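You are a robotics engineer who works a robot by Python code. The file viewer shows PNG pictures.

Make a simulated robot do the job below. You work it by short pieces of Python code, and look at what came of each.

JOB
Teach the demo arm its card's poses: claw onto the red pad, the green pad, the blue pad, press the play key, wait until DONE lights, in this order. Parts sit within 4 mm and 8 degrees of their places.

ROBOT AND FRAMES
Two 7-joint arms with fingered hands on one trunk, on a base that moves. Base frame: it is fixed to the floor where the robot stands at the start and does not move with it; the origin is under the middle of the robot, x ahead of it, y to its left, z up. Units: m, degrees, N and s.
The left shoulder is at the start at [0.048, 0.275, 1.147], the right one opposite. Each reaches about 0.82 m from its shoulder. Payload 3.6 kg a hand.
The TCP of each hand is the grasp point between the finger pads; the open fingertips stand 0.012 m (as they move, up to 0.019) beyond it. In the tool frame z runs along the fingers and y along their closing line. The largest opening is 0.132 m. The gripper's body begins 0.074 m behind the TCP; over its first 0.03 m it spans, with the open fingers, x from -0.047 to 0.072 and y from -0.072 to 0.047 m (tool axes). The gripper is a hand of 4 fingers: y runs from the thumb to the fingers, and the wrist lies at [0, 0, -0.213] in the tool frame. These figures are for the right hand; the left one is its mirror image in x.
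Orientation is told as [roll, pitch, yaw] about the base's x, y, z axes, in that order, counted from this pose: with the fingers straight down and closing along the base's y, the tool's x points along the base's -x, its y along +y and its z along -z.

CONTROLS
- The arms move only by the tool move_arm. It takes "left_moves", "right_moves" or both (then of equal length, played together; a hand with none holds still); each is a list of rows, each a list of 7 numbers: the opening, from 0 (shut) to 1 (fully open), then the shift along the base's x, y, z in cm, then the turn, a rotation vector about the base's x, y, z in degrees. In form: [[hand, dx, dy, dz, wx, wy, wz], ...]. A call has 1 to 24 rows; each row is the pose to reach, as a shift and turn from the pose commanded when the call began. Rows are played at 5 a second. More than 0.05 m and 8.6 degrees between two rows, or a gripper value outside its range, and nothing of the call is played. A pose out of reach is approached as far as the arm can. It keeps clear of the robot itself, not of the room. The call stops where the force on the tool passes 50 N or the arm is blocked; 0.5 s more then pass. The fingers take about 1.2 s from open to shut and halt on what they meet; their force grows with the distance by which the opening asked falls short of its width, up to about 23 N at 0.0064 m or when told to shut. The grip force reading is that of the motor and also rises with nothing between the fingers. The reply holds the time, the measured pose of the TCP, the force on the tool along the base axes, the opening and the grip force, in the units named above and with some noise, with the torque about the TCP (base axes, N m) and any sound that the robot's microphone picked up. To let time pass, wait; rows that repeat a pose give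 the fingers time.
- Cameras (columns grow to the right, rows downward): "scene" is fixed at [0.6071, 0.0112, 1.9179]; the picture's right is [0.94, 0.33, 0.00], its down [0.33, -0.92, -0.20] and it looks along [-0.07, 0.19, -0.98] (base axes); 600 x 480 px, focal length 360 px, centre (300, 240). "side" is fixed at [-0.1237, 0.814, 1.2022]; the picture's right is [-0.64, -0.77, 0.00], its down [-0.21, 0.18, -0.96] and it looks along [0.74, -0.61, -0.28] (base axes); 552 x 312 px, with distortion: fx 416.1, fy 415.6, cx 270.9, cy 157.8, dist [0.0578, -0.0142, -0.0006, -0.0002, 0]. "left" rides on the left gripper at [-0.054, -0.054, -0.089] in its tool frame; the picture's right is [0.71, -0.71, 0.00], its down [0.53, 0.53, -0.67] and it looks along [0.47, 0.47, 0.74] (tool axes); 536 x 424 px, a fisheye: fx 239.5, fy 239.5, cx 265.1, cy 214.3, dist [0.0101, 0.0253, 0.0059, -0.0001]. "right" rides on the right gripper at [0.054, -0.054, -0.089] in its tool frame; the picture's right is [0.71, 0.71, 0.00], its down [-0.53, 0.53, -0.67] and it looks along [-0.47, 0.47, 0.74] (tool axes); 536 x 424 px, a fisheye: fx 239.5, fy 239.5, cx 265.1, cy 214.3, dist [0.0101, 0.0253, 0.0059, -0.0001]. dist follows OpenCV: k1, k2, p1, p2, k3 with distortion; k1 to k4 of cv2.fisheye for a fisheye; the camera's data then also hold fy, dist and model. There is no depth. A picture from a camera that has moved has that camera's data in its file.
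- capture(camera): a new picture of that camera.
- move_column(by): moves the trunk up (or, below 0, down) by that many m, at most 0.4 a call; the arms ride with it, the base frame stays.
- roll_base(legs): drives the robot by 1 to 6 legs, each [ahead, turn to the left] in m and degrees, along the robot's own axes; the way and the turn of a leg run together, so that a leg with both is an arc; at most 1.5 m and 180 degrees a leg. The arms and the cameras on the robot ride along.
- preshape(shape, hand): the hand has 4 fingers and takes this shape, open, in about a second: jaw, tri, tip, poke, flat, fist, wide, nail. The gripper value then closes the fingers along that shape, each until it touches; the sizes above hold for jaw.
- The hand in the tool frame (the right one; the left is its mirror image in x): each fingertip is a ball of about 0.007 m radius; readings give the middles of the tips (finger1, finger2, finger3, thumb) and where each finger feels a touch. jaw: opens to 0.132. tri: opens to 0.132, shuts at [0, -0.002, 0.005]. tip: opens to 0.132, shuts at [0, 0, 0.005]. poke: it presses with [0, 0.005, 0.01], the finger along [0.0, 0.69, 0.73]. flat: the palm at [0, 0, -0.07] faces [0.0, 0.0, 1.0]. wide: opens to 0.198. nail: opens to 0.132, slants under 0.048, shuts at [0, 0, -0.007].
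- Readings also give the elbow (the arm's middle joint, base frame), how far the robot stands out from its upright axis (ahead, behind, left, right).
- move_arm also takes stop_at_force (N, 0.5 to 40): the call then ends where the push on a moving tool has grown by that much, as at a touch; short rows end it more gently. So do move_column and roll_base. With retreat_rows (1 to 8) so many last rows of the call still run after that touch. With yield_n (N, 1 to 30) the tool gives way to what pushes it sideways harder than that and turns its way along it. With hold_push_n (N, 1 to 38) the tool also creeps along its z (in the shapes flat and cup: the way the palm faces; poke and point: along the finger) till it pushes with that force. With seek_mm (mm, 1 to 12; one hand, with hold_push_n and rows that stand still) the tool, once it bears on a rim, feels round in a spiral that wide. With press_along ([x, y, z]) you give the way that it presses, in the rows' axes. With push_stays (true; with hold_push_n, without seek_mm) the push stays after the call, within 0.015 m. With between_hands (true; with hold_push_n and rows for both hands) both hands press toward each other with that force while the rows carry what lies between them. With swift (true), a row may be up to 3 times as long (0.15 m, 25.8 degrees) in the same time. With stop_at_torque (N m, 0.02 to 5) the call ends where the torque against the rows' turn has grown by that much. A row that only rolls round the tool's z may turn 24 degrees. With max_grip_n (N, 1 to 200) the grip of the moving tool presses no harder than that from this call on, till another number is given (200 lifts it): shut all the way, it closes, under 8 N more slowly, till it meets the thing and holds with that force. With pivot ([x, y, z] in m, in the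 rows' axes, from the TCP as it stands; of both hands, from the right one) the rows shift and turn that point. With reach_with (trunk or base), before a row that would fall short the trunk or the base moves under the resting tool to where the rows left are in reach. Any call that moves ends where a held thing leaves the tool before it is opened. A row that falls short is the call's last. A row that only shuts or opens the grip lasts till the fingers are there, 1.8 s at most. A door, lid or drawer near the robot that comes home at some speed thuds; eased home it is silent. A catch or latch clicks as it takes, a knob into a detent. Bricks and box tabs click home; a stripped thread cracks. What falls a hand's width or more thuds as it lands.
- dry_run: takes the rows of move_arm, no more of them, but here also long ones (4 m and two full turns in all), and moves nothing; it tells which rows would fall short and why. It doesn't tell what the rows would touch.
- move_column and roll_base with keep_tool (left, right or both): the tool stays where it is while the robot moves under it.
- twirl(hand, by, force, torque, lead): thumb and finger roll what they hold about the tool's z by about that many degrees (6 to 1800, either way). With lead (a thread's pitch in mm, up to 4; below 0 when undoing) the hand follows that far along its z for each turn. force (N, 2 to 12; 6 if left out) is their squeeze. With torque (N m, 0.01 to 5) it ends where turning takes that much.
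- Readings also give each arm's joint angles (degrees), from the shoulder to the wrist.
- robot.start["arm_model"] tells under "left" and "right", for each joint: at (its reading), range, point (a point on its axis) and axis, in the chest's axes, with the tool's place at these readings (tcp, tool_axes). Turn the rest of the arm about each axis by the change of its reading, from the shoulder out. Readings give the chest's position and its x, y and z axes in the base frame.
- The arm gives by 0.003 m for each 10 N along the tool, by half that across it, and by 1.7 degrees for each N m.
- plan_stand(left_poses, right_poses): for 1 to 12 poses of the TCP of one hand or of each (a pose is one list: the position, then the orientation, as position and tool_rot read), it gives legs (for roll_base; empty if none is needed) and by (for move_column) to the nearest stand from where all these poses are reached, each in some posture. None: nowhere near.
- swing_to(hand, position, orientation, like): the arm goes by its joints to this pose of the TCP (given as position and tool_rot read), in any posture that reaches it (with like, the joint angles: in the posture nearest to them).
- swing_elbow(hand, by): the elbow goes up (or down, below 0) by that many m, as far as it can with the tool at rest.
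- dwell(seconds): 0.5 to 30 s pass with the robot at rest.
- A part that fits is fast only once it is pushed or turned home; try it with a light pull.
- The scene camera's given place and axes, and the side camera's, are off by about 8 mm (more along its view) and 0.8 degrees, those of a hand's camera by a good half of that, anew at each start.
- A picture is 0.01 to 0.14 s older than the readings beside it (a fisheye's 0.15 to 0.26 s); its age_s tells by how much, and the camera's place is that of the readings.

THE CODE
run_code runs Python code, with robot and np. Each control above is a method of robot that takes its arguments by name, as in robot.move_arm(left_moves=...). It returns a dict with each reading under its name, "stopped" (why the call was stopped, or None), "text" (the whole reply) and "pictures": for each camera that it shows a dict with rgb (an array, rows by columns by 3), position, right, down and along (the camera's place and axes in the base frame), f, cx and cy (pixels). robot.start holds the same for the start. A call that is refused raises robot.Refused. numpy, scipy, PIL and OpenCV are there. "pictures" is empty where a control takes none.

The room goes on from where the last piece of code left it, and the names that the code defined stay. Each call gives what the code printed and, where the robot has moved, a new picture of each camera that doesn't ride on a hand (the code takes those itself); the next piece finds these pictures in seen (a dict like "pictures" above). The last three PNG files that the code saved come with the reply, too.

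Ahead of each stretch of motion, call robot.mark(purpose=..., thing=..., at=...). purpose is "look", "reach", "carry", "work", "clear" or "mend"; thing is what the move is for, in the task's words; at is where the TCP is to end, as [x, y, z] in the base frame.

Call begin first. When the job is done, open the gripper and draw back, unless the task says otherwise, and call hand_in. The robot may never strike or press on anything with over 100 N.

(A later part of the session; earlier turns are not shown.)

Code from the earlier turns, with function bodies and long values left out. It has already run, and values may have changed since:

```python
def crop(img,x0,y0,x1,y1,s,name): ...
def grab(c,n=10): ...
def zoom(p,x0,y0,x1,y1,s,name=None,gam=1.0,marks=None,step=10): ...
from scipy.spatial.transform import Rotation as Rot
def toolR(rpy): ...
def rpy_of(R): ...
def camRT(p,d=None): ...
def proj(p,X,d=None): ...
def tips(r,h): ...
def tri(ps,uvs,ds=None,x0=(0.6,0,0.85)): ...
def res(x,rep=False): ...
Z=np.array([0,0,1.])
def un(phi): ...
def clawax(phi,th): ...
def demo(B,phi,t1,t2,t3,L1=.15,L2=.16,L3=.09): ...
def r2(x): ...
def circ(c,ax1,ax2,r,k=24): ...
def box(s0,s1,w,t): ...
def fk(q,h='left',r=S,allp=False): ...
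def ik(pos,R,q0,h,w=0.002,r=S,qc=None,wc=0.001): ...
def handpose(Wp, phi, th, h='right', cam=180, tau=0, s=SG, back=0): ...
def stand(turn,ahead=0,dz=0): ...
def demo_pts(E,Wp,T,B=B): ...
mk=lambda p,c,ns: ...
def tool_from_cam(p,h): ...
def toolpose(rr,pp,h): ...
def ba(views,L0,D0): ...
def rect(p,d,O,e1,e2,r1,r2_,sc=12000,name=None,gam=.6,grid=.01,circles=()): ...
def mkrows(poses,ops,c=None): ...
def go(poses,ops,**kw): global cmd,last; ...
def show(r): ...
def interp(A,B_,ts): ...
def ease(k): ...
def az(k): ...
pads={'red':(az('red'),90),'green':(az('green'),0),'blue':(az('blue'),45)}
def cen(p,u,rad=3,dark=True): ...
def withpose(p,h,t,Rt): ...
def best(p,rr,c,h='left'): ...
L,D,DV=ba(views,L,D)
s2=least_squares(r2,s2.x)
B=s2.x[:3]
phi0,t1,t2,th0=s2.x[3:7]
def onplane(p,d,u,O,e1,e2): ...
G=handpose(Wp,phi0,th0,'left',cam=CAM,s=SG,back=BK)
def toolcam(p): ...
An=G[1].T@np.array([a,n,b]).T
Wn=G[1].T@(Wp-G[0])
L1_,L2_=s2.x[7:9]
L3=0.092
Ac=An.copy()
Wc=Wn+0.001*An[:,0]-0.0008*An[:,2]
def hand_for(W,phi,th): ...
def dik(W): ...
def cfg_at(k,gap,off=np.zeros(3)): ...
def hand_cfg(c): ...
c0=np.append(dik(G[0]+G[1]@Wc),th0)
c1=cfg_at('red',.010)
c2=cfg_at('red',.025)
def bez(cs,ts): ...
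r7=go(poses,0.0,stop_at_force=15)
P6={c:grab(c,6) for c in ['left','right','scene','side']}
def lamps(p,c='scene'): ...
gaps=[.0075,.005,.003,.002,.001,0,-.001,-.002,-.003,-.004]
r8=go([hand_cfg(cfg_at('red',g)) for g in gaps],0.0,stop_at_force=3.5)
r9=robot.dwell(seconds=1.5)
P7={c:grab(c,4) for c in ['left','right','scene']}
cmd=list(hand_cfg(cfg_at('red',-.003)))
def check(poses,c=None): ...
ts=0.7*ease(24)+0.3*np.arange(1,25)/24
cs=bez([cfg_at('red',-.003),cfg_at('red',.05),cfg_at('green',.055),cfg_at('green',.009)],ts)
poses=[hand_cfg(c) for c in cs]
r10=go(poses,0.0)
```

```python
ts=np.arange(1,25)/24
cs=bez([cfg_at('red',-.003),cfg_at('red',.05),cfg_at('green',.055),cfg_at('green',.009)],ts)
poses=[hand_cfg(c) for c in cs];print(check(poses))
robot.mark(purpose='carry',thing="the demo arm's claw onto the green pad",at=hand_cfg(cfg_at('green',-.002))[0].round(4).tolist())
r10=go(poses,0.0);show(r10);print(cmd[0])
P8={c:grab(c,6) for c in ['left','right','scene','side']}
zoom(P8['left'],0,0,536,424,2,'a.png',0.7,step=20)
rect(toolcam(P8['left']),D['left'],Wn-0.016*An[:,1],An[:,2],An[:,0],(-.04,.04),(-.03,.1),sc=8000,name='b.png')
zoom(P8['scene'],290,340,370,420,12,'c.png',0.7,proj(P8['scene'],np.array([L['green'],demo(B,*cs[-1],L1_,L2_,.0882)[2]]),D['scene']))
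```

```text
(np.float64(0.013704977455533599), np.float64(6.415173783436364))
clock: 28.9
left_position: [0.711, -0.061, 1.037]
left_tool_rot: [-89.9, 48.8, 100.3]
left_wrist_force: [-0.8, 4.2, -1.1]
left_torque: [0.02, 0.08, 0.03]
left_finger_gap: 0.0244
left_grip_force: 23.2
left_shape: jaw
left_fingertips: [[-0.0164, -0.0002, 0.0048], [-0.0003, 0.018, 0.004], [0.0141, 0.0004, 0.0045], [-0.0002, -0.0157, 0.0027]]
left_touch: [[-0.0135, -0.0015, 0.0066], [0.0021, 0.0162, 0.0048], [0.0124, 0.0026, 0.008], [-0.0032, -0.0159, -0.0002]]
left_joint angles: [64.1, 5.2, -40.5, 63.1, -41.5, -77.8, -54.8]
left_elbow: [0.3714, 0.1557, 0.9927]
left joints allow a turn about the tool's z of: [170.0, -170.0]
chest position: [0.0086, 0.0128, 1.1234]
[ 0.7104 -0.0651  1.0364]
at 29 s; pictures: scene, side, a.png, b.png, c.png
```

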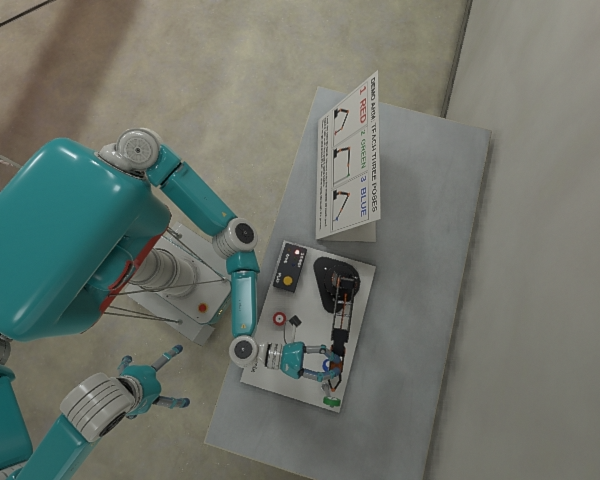

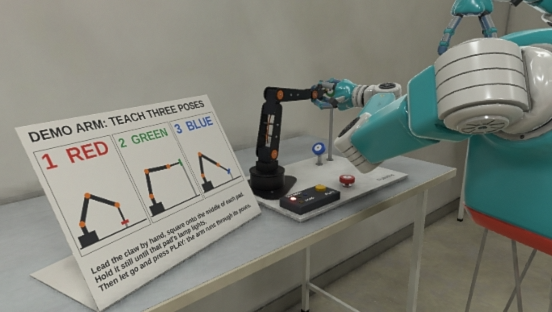

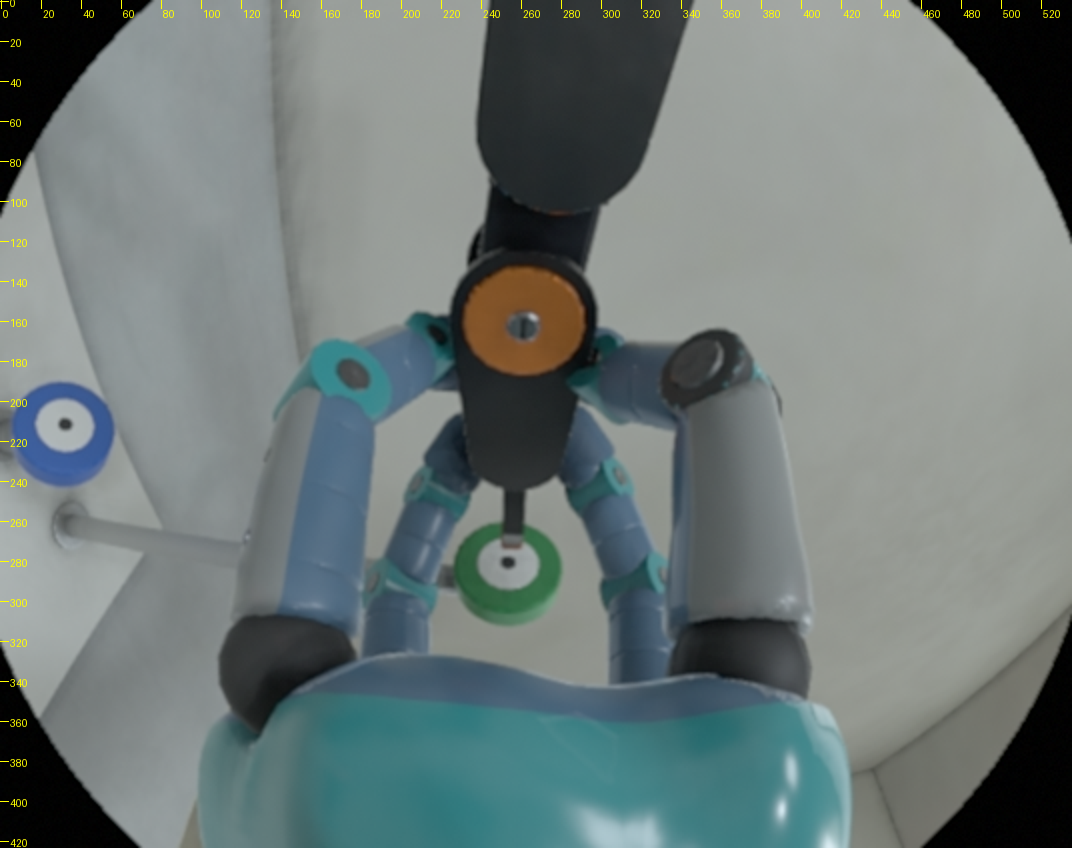

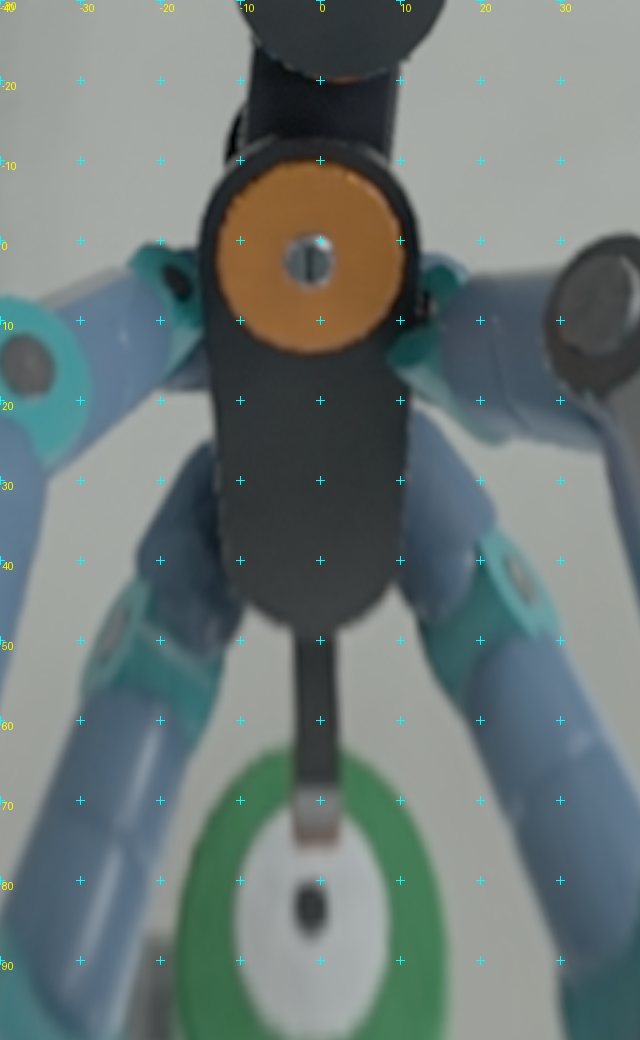

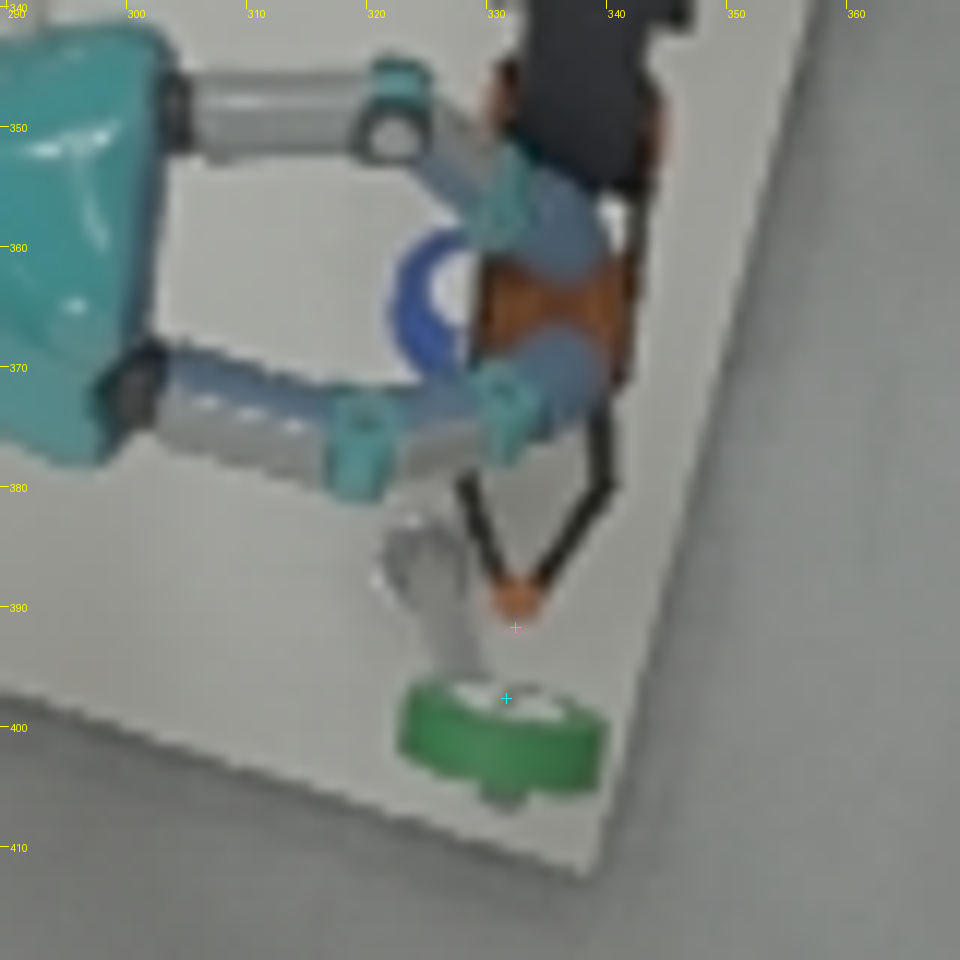

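```python
offg=np.array([0,0,-.0007])
robot.mark(purpose='work',thing="the demo arm's claw onto the green pad",at=hand_cfg(cfg_at('green',-.005,offg))[0].round(4).tolist())
gaps=[.006,.003,.0005,-.0015,-.003,-.004,-.005,-.006,-.007,-.008]
r11=go([hand_cfg(cfg_at('green',g,offg)) for g in gaps],0.0,stop_at_force=3.5);show(r11)
r12=robot.dwell(seconds=1.5);show(r12)
P9={c:grab(c,4) for c in ['left','scene']}
print('after',lamps(P9['scene']))
rect(toolcam(P9['left']),D['left'],Wn-0.016*An[:,1],An[:,2],An[:,0],(-.04,.04),(-.03,.1),sc=8000,name='a.png')
zoom(P9['scene'],270,235,370,420,6,'b.png',0.8)
```

```text
STOPPED stopped in row 10 (left hand): the force on the tool changed by as much as was asked; the commanded pose now lies on the row's line, as far along as the tool got
clock: 31.7
left_position: [0.7146, -0.0764, 1.0352]
left_tool_rot: [-89.3, 49.2, 100.9]
left_wrist_force: [0.8, 2.8, -1.8]
left_torque: [-0.07, 0.0, -0.02]
left_finger_gap: 0.0248
left_grip_force: 22.8
left_shape: jaw
left_fingertips: [[-0.0164, -0.0002, 0.0048], [-0.0003, 0.018, 0.004], [0.0141, 0.0004, 0.0045], [-0.0002, -0.0157, 0.0027]]
left_touch: [[-0.0141, -0.0029, 0.005], [0.0021, 0.0165, 0.0053], [0.011, 0.0035, 0.0083], [-0.0025, -0.0151, -0.0004]]
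left_joint angles: [66.6, 2.6, -40.3, 57.4, -41.7, -76.8, -52.6]
left_elbow: [0.367, 0.1358, 1.0005]
left joints allow a turn about the tool's z of: [170.0, -160.0]
chest position: [0.0086, 0.0122, 1.1234]
stopped in row 10 (left hand): the force on the tool changed by as much as was asked; the commanded pose now lies on the row's line, as far along as the tool got
clock: 33.2
left_position: [0.7144, -0.0763, 1.0355]
left_tool_rot: [-89.7, 49.3, 100.2]
left_wrist_force: [0.1, 3.5, -3.0]
left_mean force: [0.42, 2.46, -2.25]
left_torque: [-0.05, 0.03, 0.06]
left_finger_gap: 0.0248
left_grip_force: 23.4
left_shape: jaw
left_fingertips: [[-0.0164, -0.0002, 0.0048], [-0.0003, 0.018, 0.004], [0.0141, 0.0004, 0.0045], [-0.0002, -0.0157, 0.0027]]
left_touch: [[-0.0136, -0.0018, 0.0054], [0.0018, 0.0161, 0.0054], [0.0118, 0.0029, 0.0084], [-0.0035, -0.0146, 0.0003]]
left_joint angles: [66.3, 2.9, -40.5, 58.0, -41.8, -76.6, -52.7]
left_elbow: [0.366, 0.1392, 1.0019]
chest position: [0.0088, 0.0122, 1.1234]
after [[232.0, 217.0, 212.0], [210.0, 235.0, 218.0], [38.0, 48.0, 53.0], [64.0, 60.0, 51.0]]
at 33 s; pictures: scene, side, a.png, b.png
```

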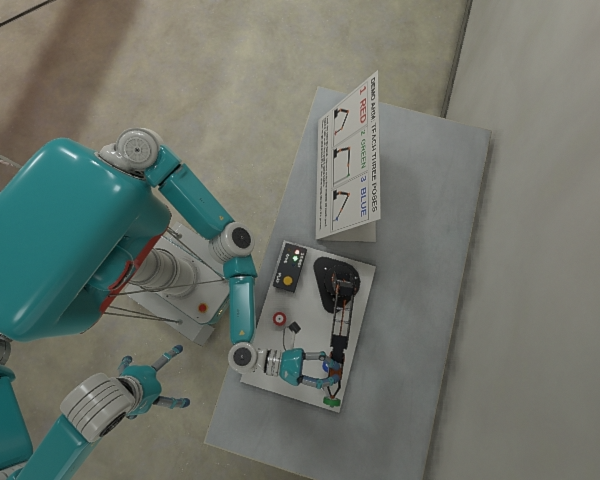

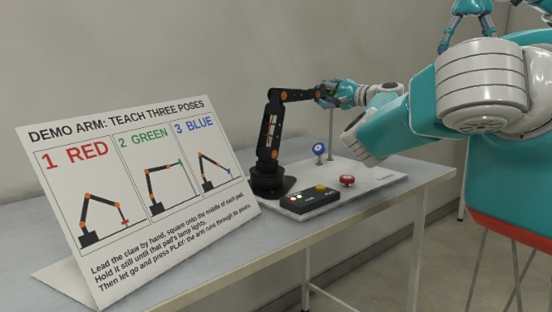

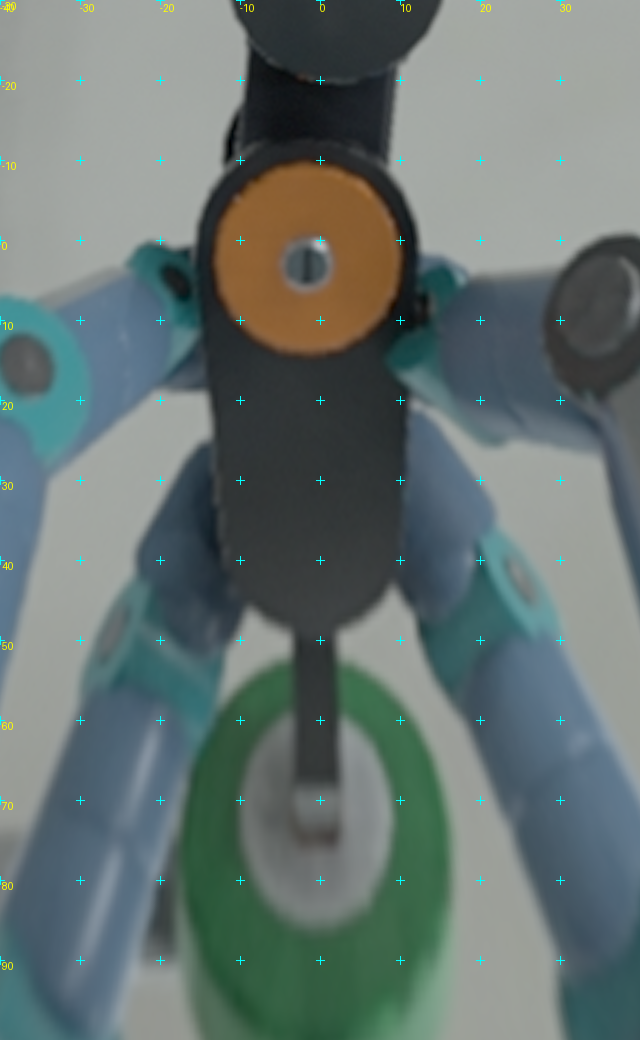

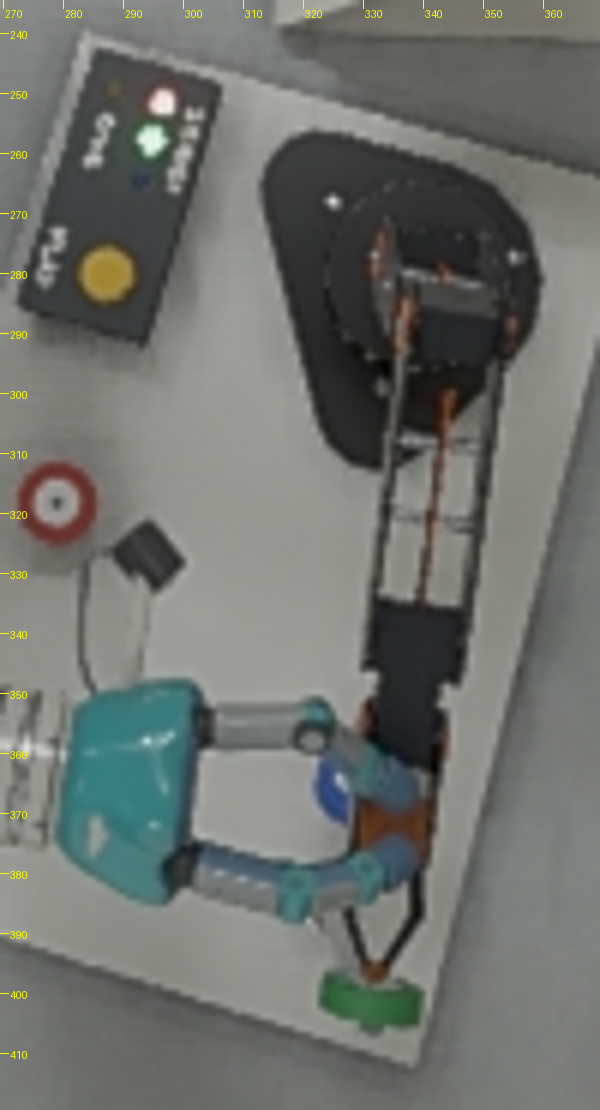

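```python
import ast
def getcmd(R,rr):
    out=[]
    for k in range(5):
        d=np.array([1,1,1])*(k*0.02)   # cm, dithers the rounding
        t=robot.dry_run(left_moves=[[0.,*d.tolist(),0,0,0]])['text']
        f=np.array(ast.literal_eval([l for l in t.split('\n') if 'fingertips' in l][0].split(':')[1].strip()))
        out.append((f-np.array(rr['left_fingertips'])@R.T).mean(0)-d/100)
    return np.mean(out,0)
Rg=hand_cfg(cfg_at('green',-.005,offg))[1]
pc=getcmd(Rg,r12);print(pc,r12['left_position'],[hand_cfg(cfg_at('green',g,offg))[0] for g in(-.003,-.007)])
print(fk(r12['left_joint angles'],'left',r12)[0],tool_from_cam(P9['left'],'left')[0],tool_from_cam(P8['left'],'left')[0])
print(proj(P8['left'],L['blue'],D['left']),cen(P8['left'],(32.5,211.5),4),proj(P8['left'],L['green'],D['left']),cen(P8['left'],(253.5,281),4))
```

```text
[ 0.7128 -0.0773  1.0359] [0.7144, -0.0763, 1.0355] [array([ 0.7124, -0.0769,  1.0357]), array([ 0.7131, -0.0809,  1.0357])]
[ 0.7124 -0.0757  1.0381] [ 0.7126 -0.0773  1.0345] [ 0.7099 -0.0616  1.034 ]
[[ 35.4911 209.9799]] (32.24, 211.65) [[257.5178 279.2511]] (253.53, 280.76)
at 33 s; pictures: scene, side
```

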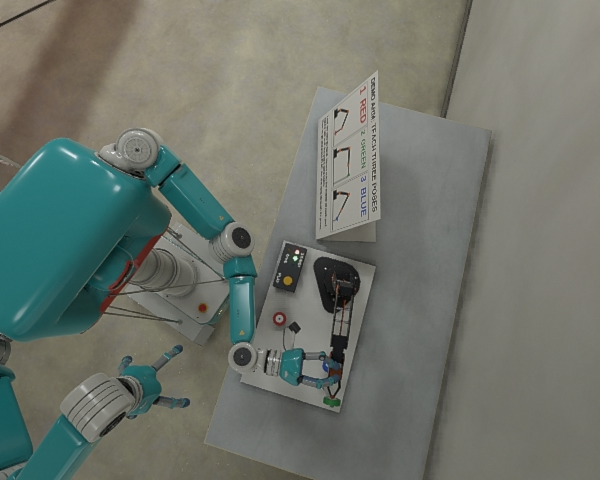

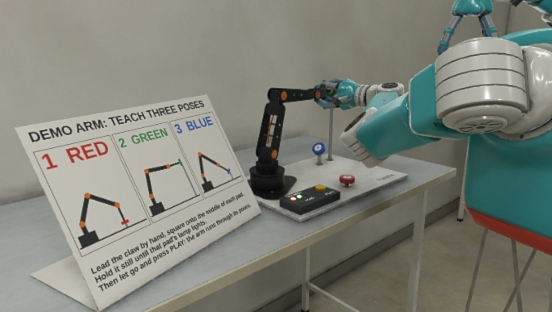

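```python
cmd=[pc.copy(),Rg.copy()]
ts=0.3*ease(16)+0.7*np.arange(1,17)/16
cs=bez([cfg_at('green',-.0035,offg),cfg_at('green',.035),cfg_at('blue',.045),cfg_at('blue',.008)],ts)
for c in cs[1::2]:
    t=demo(B,*c,L1_,L2_,L3)[2];print(c.round(1),round(c[3]-c[2],1),t,round(np.hypot(*(t-B)[:2]),3))
poses=[hand_cfg(c) for c in cs];ck=check(poses);print(ck);assert ck[1]<8.5
t=robot.dry_run(left_moves=mkrows(poses,0.))['text'];print(t);assert 'every row is in reach' in t
robot.mark(purpose='carry',thing="the demo arm's claw onto the blue pad",at=hand_cfg(cfg_at('blue',-.002))[0].round(4).tolist())
r13=go(poses,0.0);show(r13);print(cmd[0])
P10={c:grab(c,6) for c in ['left','right','scene','side']}
zoom(P10['right'],200,200,330,290,8,'a.png',0.7)
rect(toolcam(P10['left']),D['left'],Wn-0.016*An[:,1],An[:,2],An[:,0],(-.04,.04),(-.03,.1),sc=8000,name='b.png')
zoom(P10['scene'],290,310,370,390,12,'c.png',0.7,proj(P10['scene'],np.array([L['blue'],demo(B,*cs[-1],L1_,L2_,.0882)[2]]),D['scene']))
```

```text
[-80.1 -76.9   6.6   1.2] -5.4 [ 0.7272 -0.1263  1.0319] 0.287
[-80.1 -80.4   9.8   5.5] -4.3 [ 0.7254 -0.1157  1.018 ] 0.276
[-80.  -82.7  15.1  13. ] -2.1 [ 0.7235 -0.1046  0.9927] 0.265
[-80.  -83.4  21.7  22.5] 0.8 [ 0.7215 -0.0924  0.9605] 0.253
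[-80.  -82.2  28.8  32. ] 3.2 [ 0.7195 -0.0803  0.9285] 0.24
[-80.  -79.3  35.1  39.5] 4.3 [ 0.718  -0.0716  0.9025] 0.231
[-80.  -75.3  39.9  43.8] 3.9 [ 0.7176 -0.0692  0.8845] 0.229
[-80.  -71.1  42.8  45. ] 2.2 [ 0.7183 -0.0729  0.8736] 0.233
(np.float64(0.012491183004936894), np.float64(4.89339827098862))
every row is in reach
left fingertips at the last pose, as now bent (base frame): [[0.707, -0.015, 0.916], [0.709, -0.033, 0.899], [0.711, -0.045, 0.918], [0.708, -0.03, 0.933]]
clock: 36.9
left_position: [0.7044, -0.0307, 0.9161]
left_tool_rot: [-89.9, 3.8, 100.2]
left_wrist_force: [-0.8, 4.9, 1.6]
left_torque: [-0.01, 0.05, -0.03]
left_finger_gap: 0.0249
left_grip_force: 23.4
left_shape: jaw
left_fingertips: [[-0.0164, -0.0002, 0.0048], [-0.0003, 0.018, 0.004], [0.0147, -0.0002, 0.0051], [-0.0002, -0.0157, 0.0027]]
left_touch: [[-0.0142, -0.0021, 0.0062], [0.0033, 0.0154, 0.005], [0.0115, 0.0034, 0.0079], [-0.0034, -0.0151, 0.0001]]
left_joint angles: [57.2, 9.2, -54.9, 58.7, -40.9, -77.1, -82.1]
left_elbow: [0.3611, 0.1901, 0.9586]
left joints allow a turn about the tool's z of: [140.0, -260.0]
chest position: [0.0082, 0.0123, 1.1234]
[ 0.7049 -0.032   0.9173]
at 37 s; pictures: scene, side, a.png, b.png, c.png
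```

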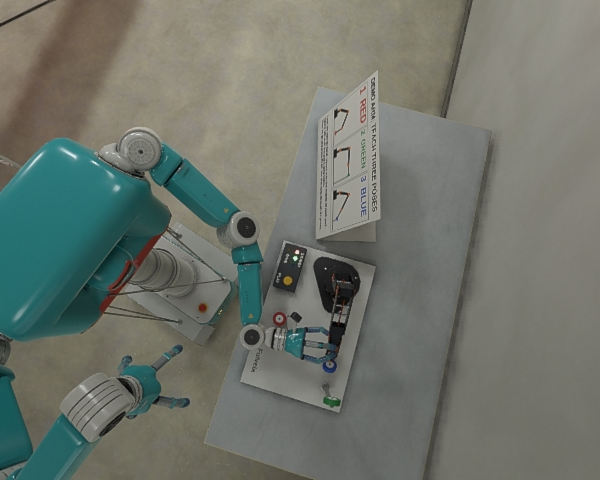

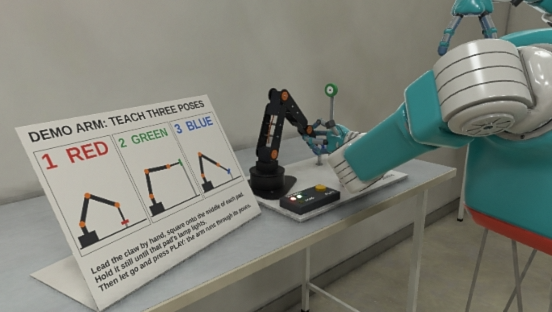

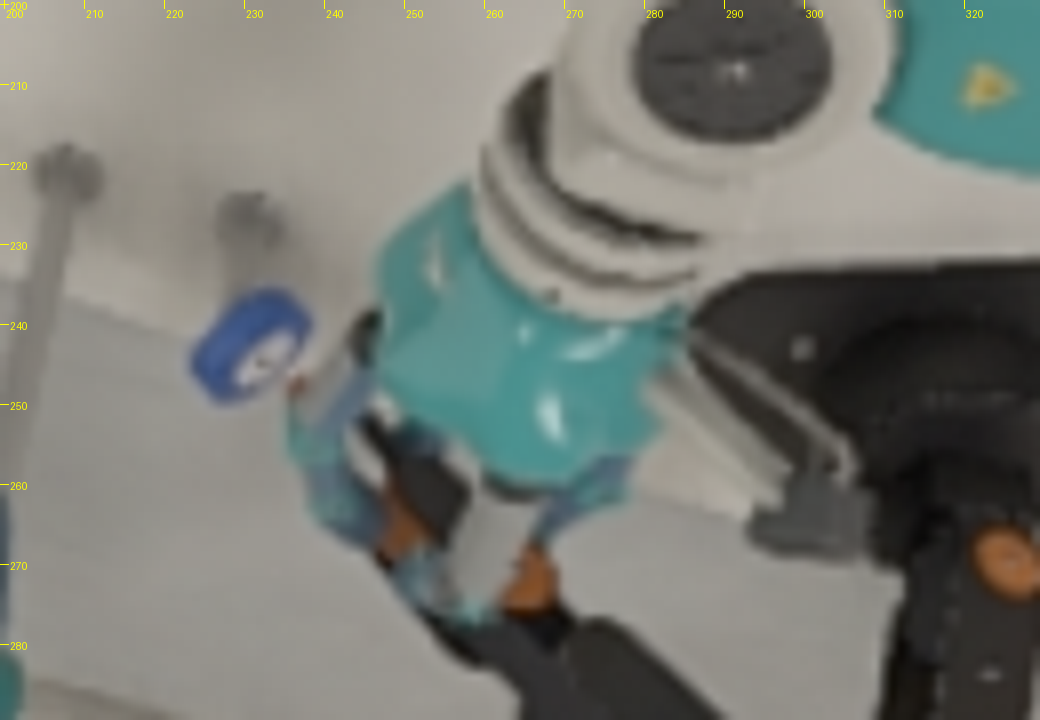

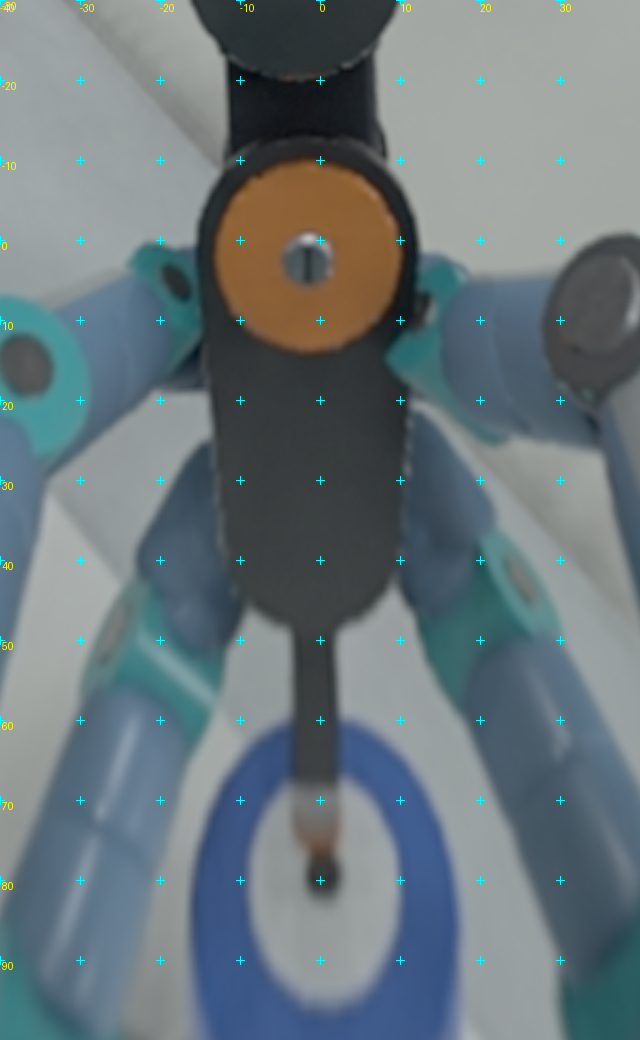

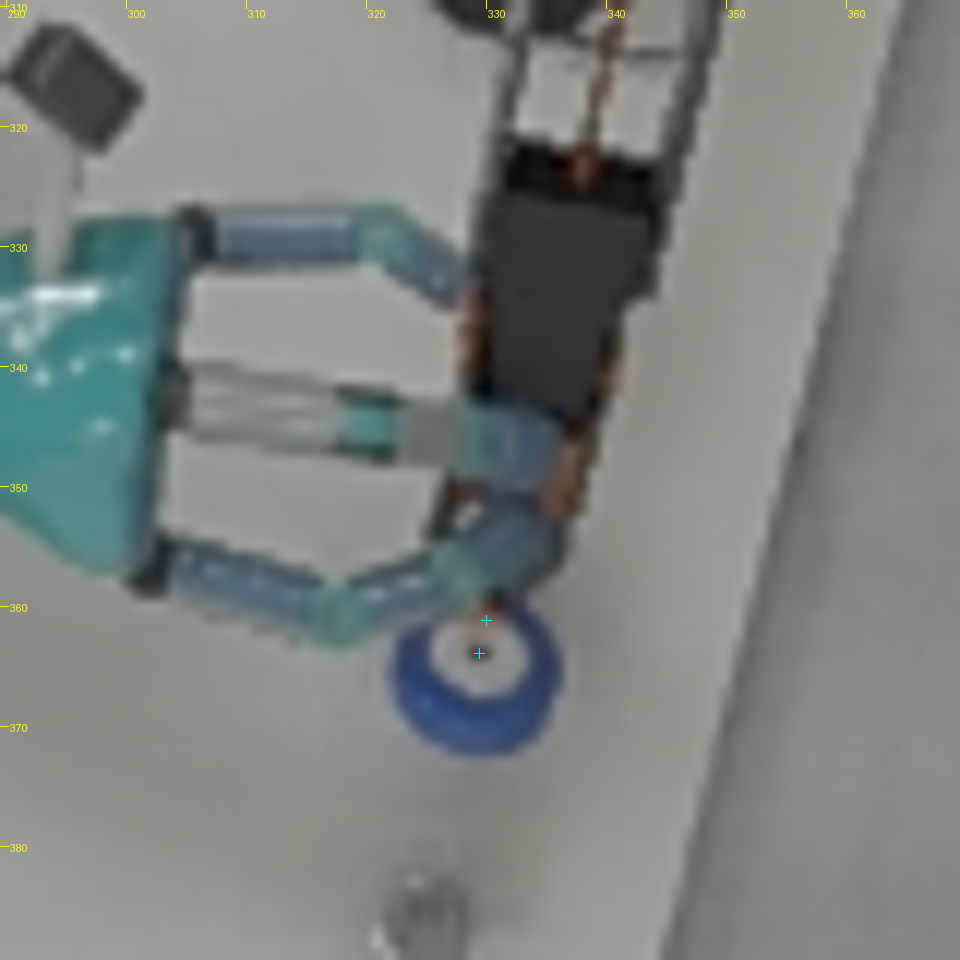

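```python
offb=0.0006*clawax(*pads['blue'])[2]
robot.mark(purpose='work',thing="the demo arm's claw onto the blue pad",at=hand_cfg(cfg_at('blue',-.003,offb))[0].round(4).tolist())
gaps=[.005,.003,.001,0,-.001,-.002,-.003,-.004,-.005]
r14=go([hand_cfg(cfg_at('blue',g,offb)) for g in gaps],0.0,stop_at_force=3.5);show(r14)
r15=robot.dwell(seconds=1.5);show(r15)
P11={c:grab(c,4) for c in ['left','scene']}
print('after',lamps(P11['scene']))
rect(toolcam(P11['left']),D['left'],Wn-0.016*An[:,1],An[:,2],An[:,0],(-.04,.04),(-.03,.1),sc=8000,name='a.png')
zoom(P11['scene'],270,235,370,420,6,'b.png',0.8)
```

```text
clock: 39.2
left_position: [0.7055, -0.0385, 0.9103]
left_tool_rot: [-89.9, 3.8, 100.3]
left_wrist_force: [0.0, 5.9, 2.2]
left_torque: [-0.01, 0.0, 0.01]
left_finger_gap: 0.025
left_grip_force: 22.5
left_shape: jaw
left_fingertips: [[-0.0164, -0.0002, 0.0048], [-0.0003, 0.018, 0.004], [0.0138, 0.0002, 0.0045], [-0.0002, -0.0157, 0.0027]]
left_touch: [[-0.0141, -0.0013, 0.0056], [0.0022, 0.0154, 0.0056], [0.0121, 0.0035, 0.0083], [-0.0029, -0.0147, -0.0004]]
left_joint angles: [58.3, 6.7, -55.2, 53.7, -41.5, -75.9, -79.9]
left_elbow: [0.3565, 0.1724, 0.96]
left joints allow a turn about the tool's z of: [130.0, -260.0]
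chest position: [0.0081, 0.0126, 1.1234]
clock: 40.7
left_position: [0.7055, -0.0386, 0.9103]
left_tool_rot: [-89.9, 3.8, 100.3]
left_wrist_force: [-0.9, 6.0, 1.7]
left_mean force: [-0.99, 5.83, 1.48]
left_torque: [0.01, 0.0, 0.03]
left_finger_gap: 0.0251
left_grip_force: 23.0
left_shape: jaw
left_fingertips: [[-0.0164, -0.0002, 0.0048], [-0.0003, 0.018, 0.004], [0.0138, 0.0002, 0.0045], [-0.0002, -0.0157, 0.0027]]
left_touch: [[-0.0139, -0.0016, 0.0063], [0.0019, 0.0163, 0.0054], [0.0128, 0.0029, 0.0088], [-0.0027, -0.0162, -0.0001]]
left_joint angles: [58.3, 6.8, -55.2, 53.7, -41.5, -75.9, -80.0]
left_elbow: [0.3585, 0.1735, 0.9585]
chest position: [0.0081, 0.0126, 1.1234]
after [[232.0, 218.0, 212.0], [211.0, 236.0, 219.0], [209.0, 229.0, 242.0], [65.0, 61.0, 52.0]]
at 41 s; pictures: scene, side, a.png, b.png
```

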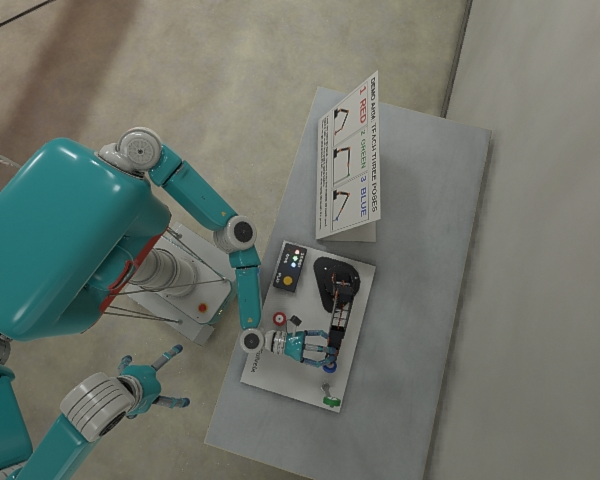

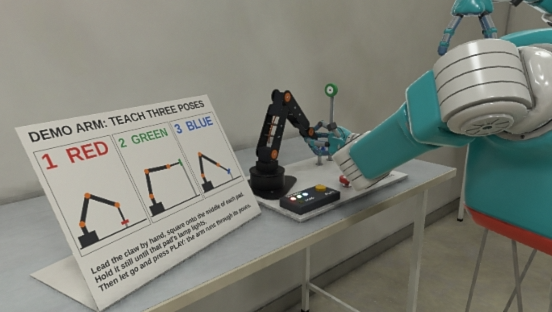

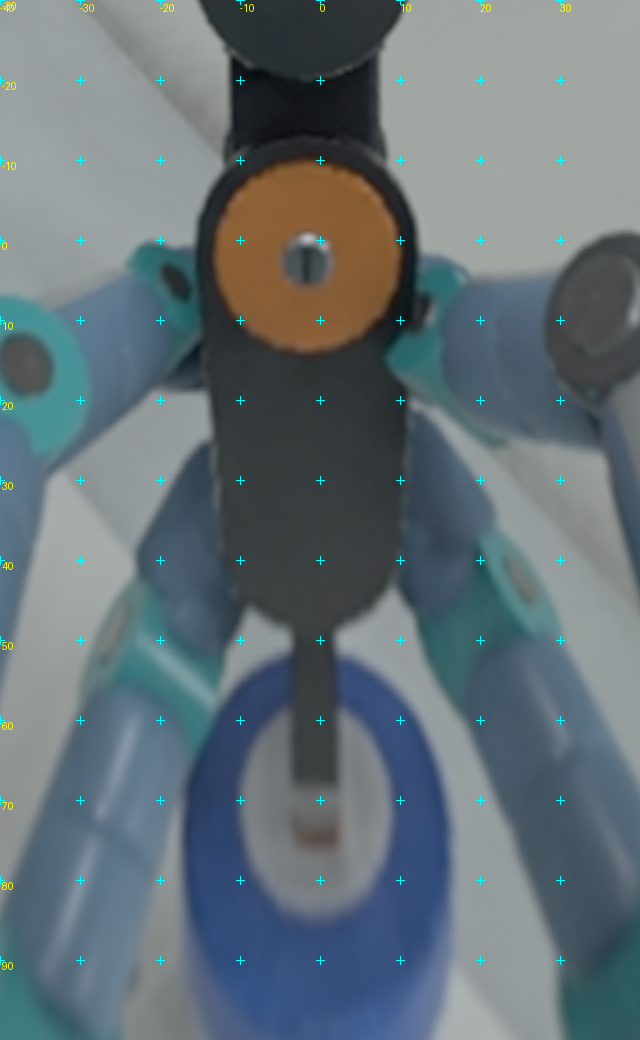

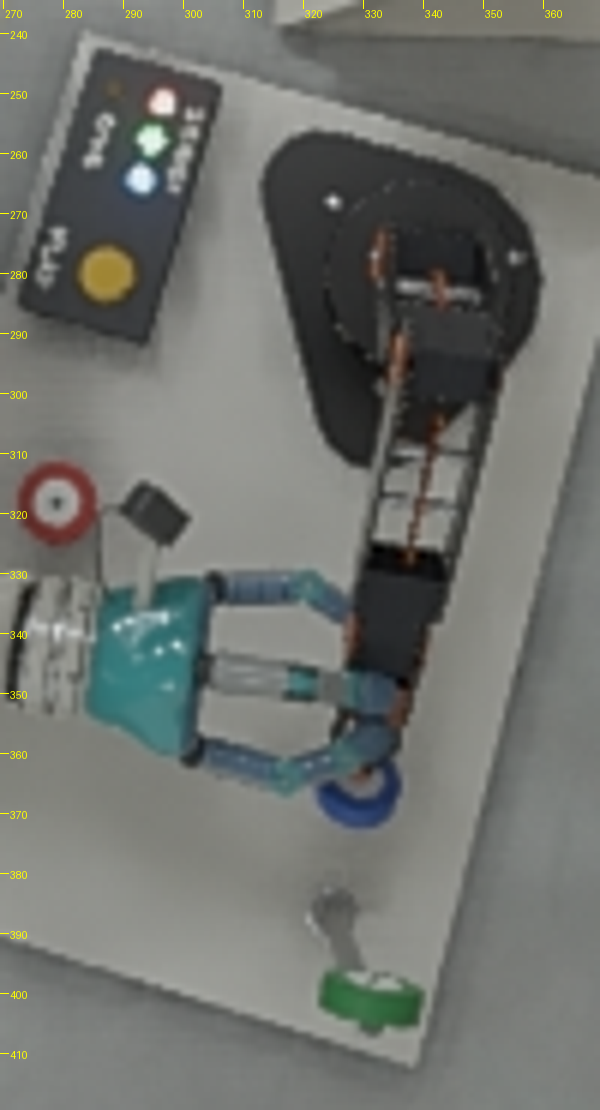

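```python
def downR(tilt,azi):
    d=np.array([np.cos(np.radians(azi)),np.sin(np.radians(azi)),0]);s,c=np.sin(np.radians(tilt)),np.cos(np.radians(tilt))
    z=s*d-c*Z;y=-c*d-s*Z;return np.array([np.cross(y,z),y,z]).T
Rk=downR(22,-20);PK=np.array([0,.005,.01])
hov=(L['play']+[0,0,.06]-Rk@PK,Rk)
p0,Rb=cmd[0].copy(),cmd[1].copy()
out=[(p0-Rb[:,2]*s,Rb) for s in(0,.004,.016,.034)]
pA=out[-1][0]
ts=np.sin(np.arange(1,15)/14*np.pi/2)*0.5+0.5*np.arange(1,15)/14
pp=bez([pA,pA-Rb[:,2]*.08+[0,0,.01],hov[0]+[0,-.03,.06],hov[0]],ts)
RR=[x[1] for x in interp((pA,Rb),hov,ease(14)*.5+.5*np.arange(1,15)/14)]
tr=list(zip(pp,RR))
poses=out+tr;ck=check(poses);print(ck)
t=robot.dry_run(left_moves=mkrows(poses,.45))['text'];print(t)
cb=cfg_at('blue',-.002);obst=demo_pts(*demo(B,*cb,L1_,L2_,L3),B=B)
q=np.array(r15['left_joint angles'])
for p,R in poses[3:]:
    q,e=ik(p,R,q,'left',r=r15)
    hp=p+np.array([[.036,0,.005],[-.036,0,.005],[0,.036,.005],[0,-.036,.005],[.055,0,-.035],[-.055,0,-.035],[0,.055,-.035],[0,-.055,-.035],[-.054,-.054,-.089]])@R.T
    print(p.round(3),q.round(0),round(np.linalg.norm(hp[:,None]-obst[None],axis=2).min(),3),hp[:,2].min().round(3))
```

```text
(np.float64(0.0231511124835582), np.float64(6.819718508565152))
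every row is in reach
left fingertips at the last pose, as now bent (base frame): [[0.538, 0.123, 0.905], [0.517, 0.113, 0.9], [0.528, 0.095, 0.906], [0.546, 0.103, 0.913]]
[ 0.673 -0.047  0.908] [ 56.   7. -57.  61. -42. -81. -82.] 0.042 0.854
[ 0.652 -0.048  0.912] [ 54.   9. -58.  70. -39. -85. -87.] 0.06 0.859
[ 0.632 -0.041  0.917] [ 53.  13. -58.  80. -34. -89. -92.] 0.074 0.866
[ 0.613 -0.03   0.923] [ 53.  17. -59.  90. -28. -93. -96.] 0.086 0.875
[ 0.596 -0.015  0.928] [ 53.  22. -60.  99. -19. -97. -98.] 0.096 0.885
[0.581 0.002 0.933] [  55.   27.  -60.  107.  -10. -100.  -99.] 0.104 0.895
[0.569 0.02  0.937] [  57.   33.  -60.  113.    2. -102.  -99.] 0.112 0.902
[0.558 0.037 0.939] [  60.   39.  -60.  118.   13. -101.  -98.] 0.118 0.906
[0.549 0.054 0.939] [ 62.  45. -60. 121.  25. -98. -97.] 0.125 0.908
[0.543 0.068 0.937] [ 64.  50. -61. 123.  35. -94. -98.] 0.13 0.908
[0.538 0.081 0.934] [  66.   54.  -61.  123.   44.  -90. -101.] 0.129 0.908
[0.534 0.091 0.929] [  67.   57.  -61.  122.   51.  -87. -104.] 0.128 0.905
[0.532 0.099 0.923] [  67.   59.  -61.  120.   57.  -84. -109.] 0.126 0.902
[0.531 0.104 0.917] [  67.   60.  -61.  118.   61.  -83. -113.] 0.123 0.897
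[0.531 0.108 0.91 ] [  66.   60.  -60.  116.   64.  -82. -116.] 0.121 0.892
at 41 s; pictures: scene, side
```

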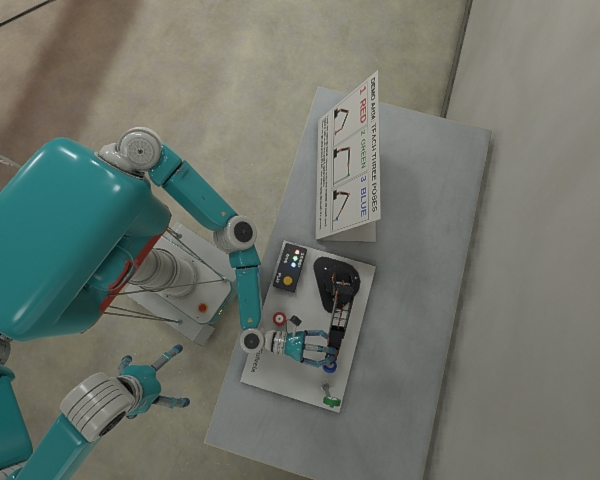

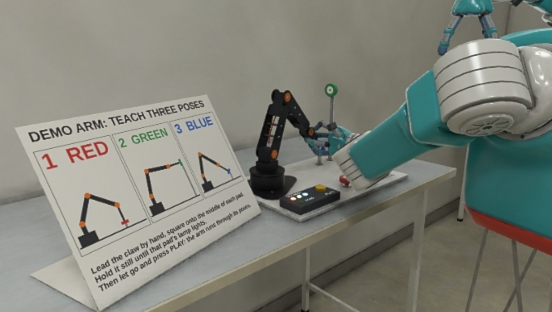

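```python
robot.mark(purpose='clear',thing="the demo arm's claw",at=pA.round(4).tolist())
r16=go(out,.45);show(r16)
assert not r16['stopped'] and r16['left_finger_gap']>.05
robot.mark(purpose='reach',thing="the play key",at=hov[0].round(4).tolist())
r17=go(tr,.45)
r18=robot.preshape(shape='poke',hand='left');show(r18)
P12={c:grab(c,4) for c in ['left','scene','right']}
print(lamps(P12['scene']))
ftw=tips(r18,'left');print(ftw,L['play'])
zoom(P12['left'],0,0,536,424,2,'a.png',0.7,proj(best(P12['left'],r18,cmd),np.array([L['play'],L['lr'],L['lb'],L['ld'],cmd[0]+cmd[1]@PK]),D['left']),step=20)
zoom(P12['right'],200,170,400,330,6,'b.png',0.7)
```

```text
clock: 43.6
left_position: [0.6726, -0.0487, 0.9085]
left_tool_rot: [-89.8, 3.7, 100.2]
left_wrist_force: [0.7, 0.0, -0.5]
left_torque: [-0.01, -0.01, -0.03]
left_finger_gap: 0.0593
left_grip_force: 0.0
left_shape: jaw
left_fingertips: [[-0.036, -0.0003, 0.0052], [-0.0002, 0.0358, 0.0046], [0.0362, -0.0009, 0.0052], [-0.0001, -0.0359, 0.0051]]
left_joint angles: [55.3, 7.0, -56.2, 62.0, -42.6, -81.8, -83.2]
left_elbow: [0.3524, 0.1808, 0.9456]
left joints allow a turn about the tool's z of: [140.0, -260.0]
chest position: [0.0084, 0.0119, 1.1234]
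clock: 48.5
left_position: [0.5308, 0.1089, 0.9116]
left_tool_rot: [-22.0, 0.1, 69.9]
left_wrist_force: [-0.1, 0.1, 0.1]
left_torque: [-0.01, 0.04, 0.01]
left_finger_gap: 0.0
left_grip_force: 0.1
left_shape: poke
left_fingertips: [[-0.0185, 0.0001, -0.0261], [-0.0005, 0.018, -0.0239], [0.0175, 0.0, -0.0262], [-0.0002, 0.0034, 0.004]]
left_joint angles: [44.2, 39.8, -26.8, 115.8, 47.0, -107.6, -133.0]
left_elbow: [0.3632, 0.3724, 0.9684]
chest position: [0.0083, 0.0114, 1.1227]
[[233.0, 217.0, 212.0], [123.0, 123.0, 119.0], [38.0, 50.0, 53.0], [54.0, 48.0, 42.0]]
[[0.5279 0.1297 0.9357]
 [0.5069 0.1182 0.927 ]
 [0.5156 0.0959 0.9359]
 [0.5293 0.1096 0.9066]] [0.5302 0.1086 0.8392]
at 48 s; pictures: scene, side, a.png, b.png
```

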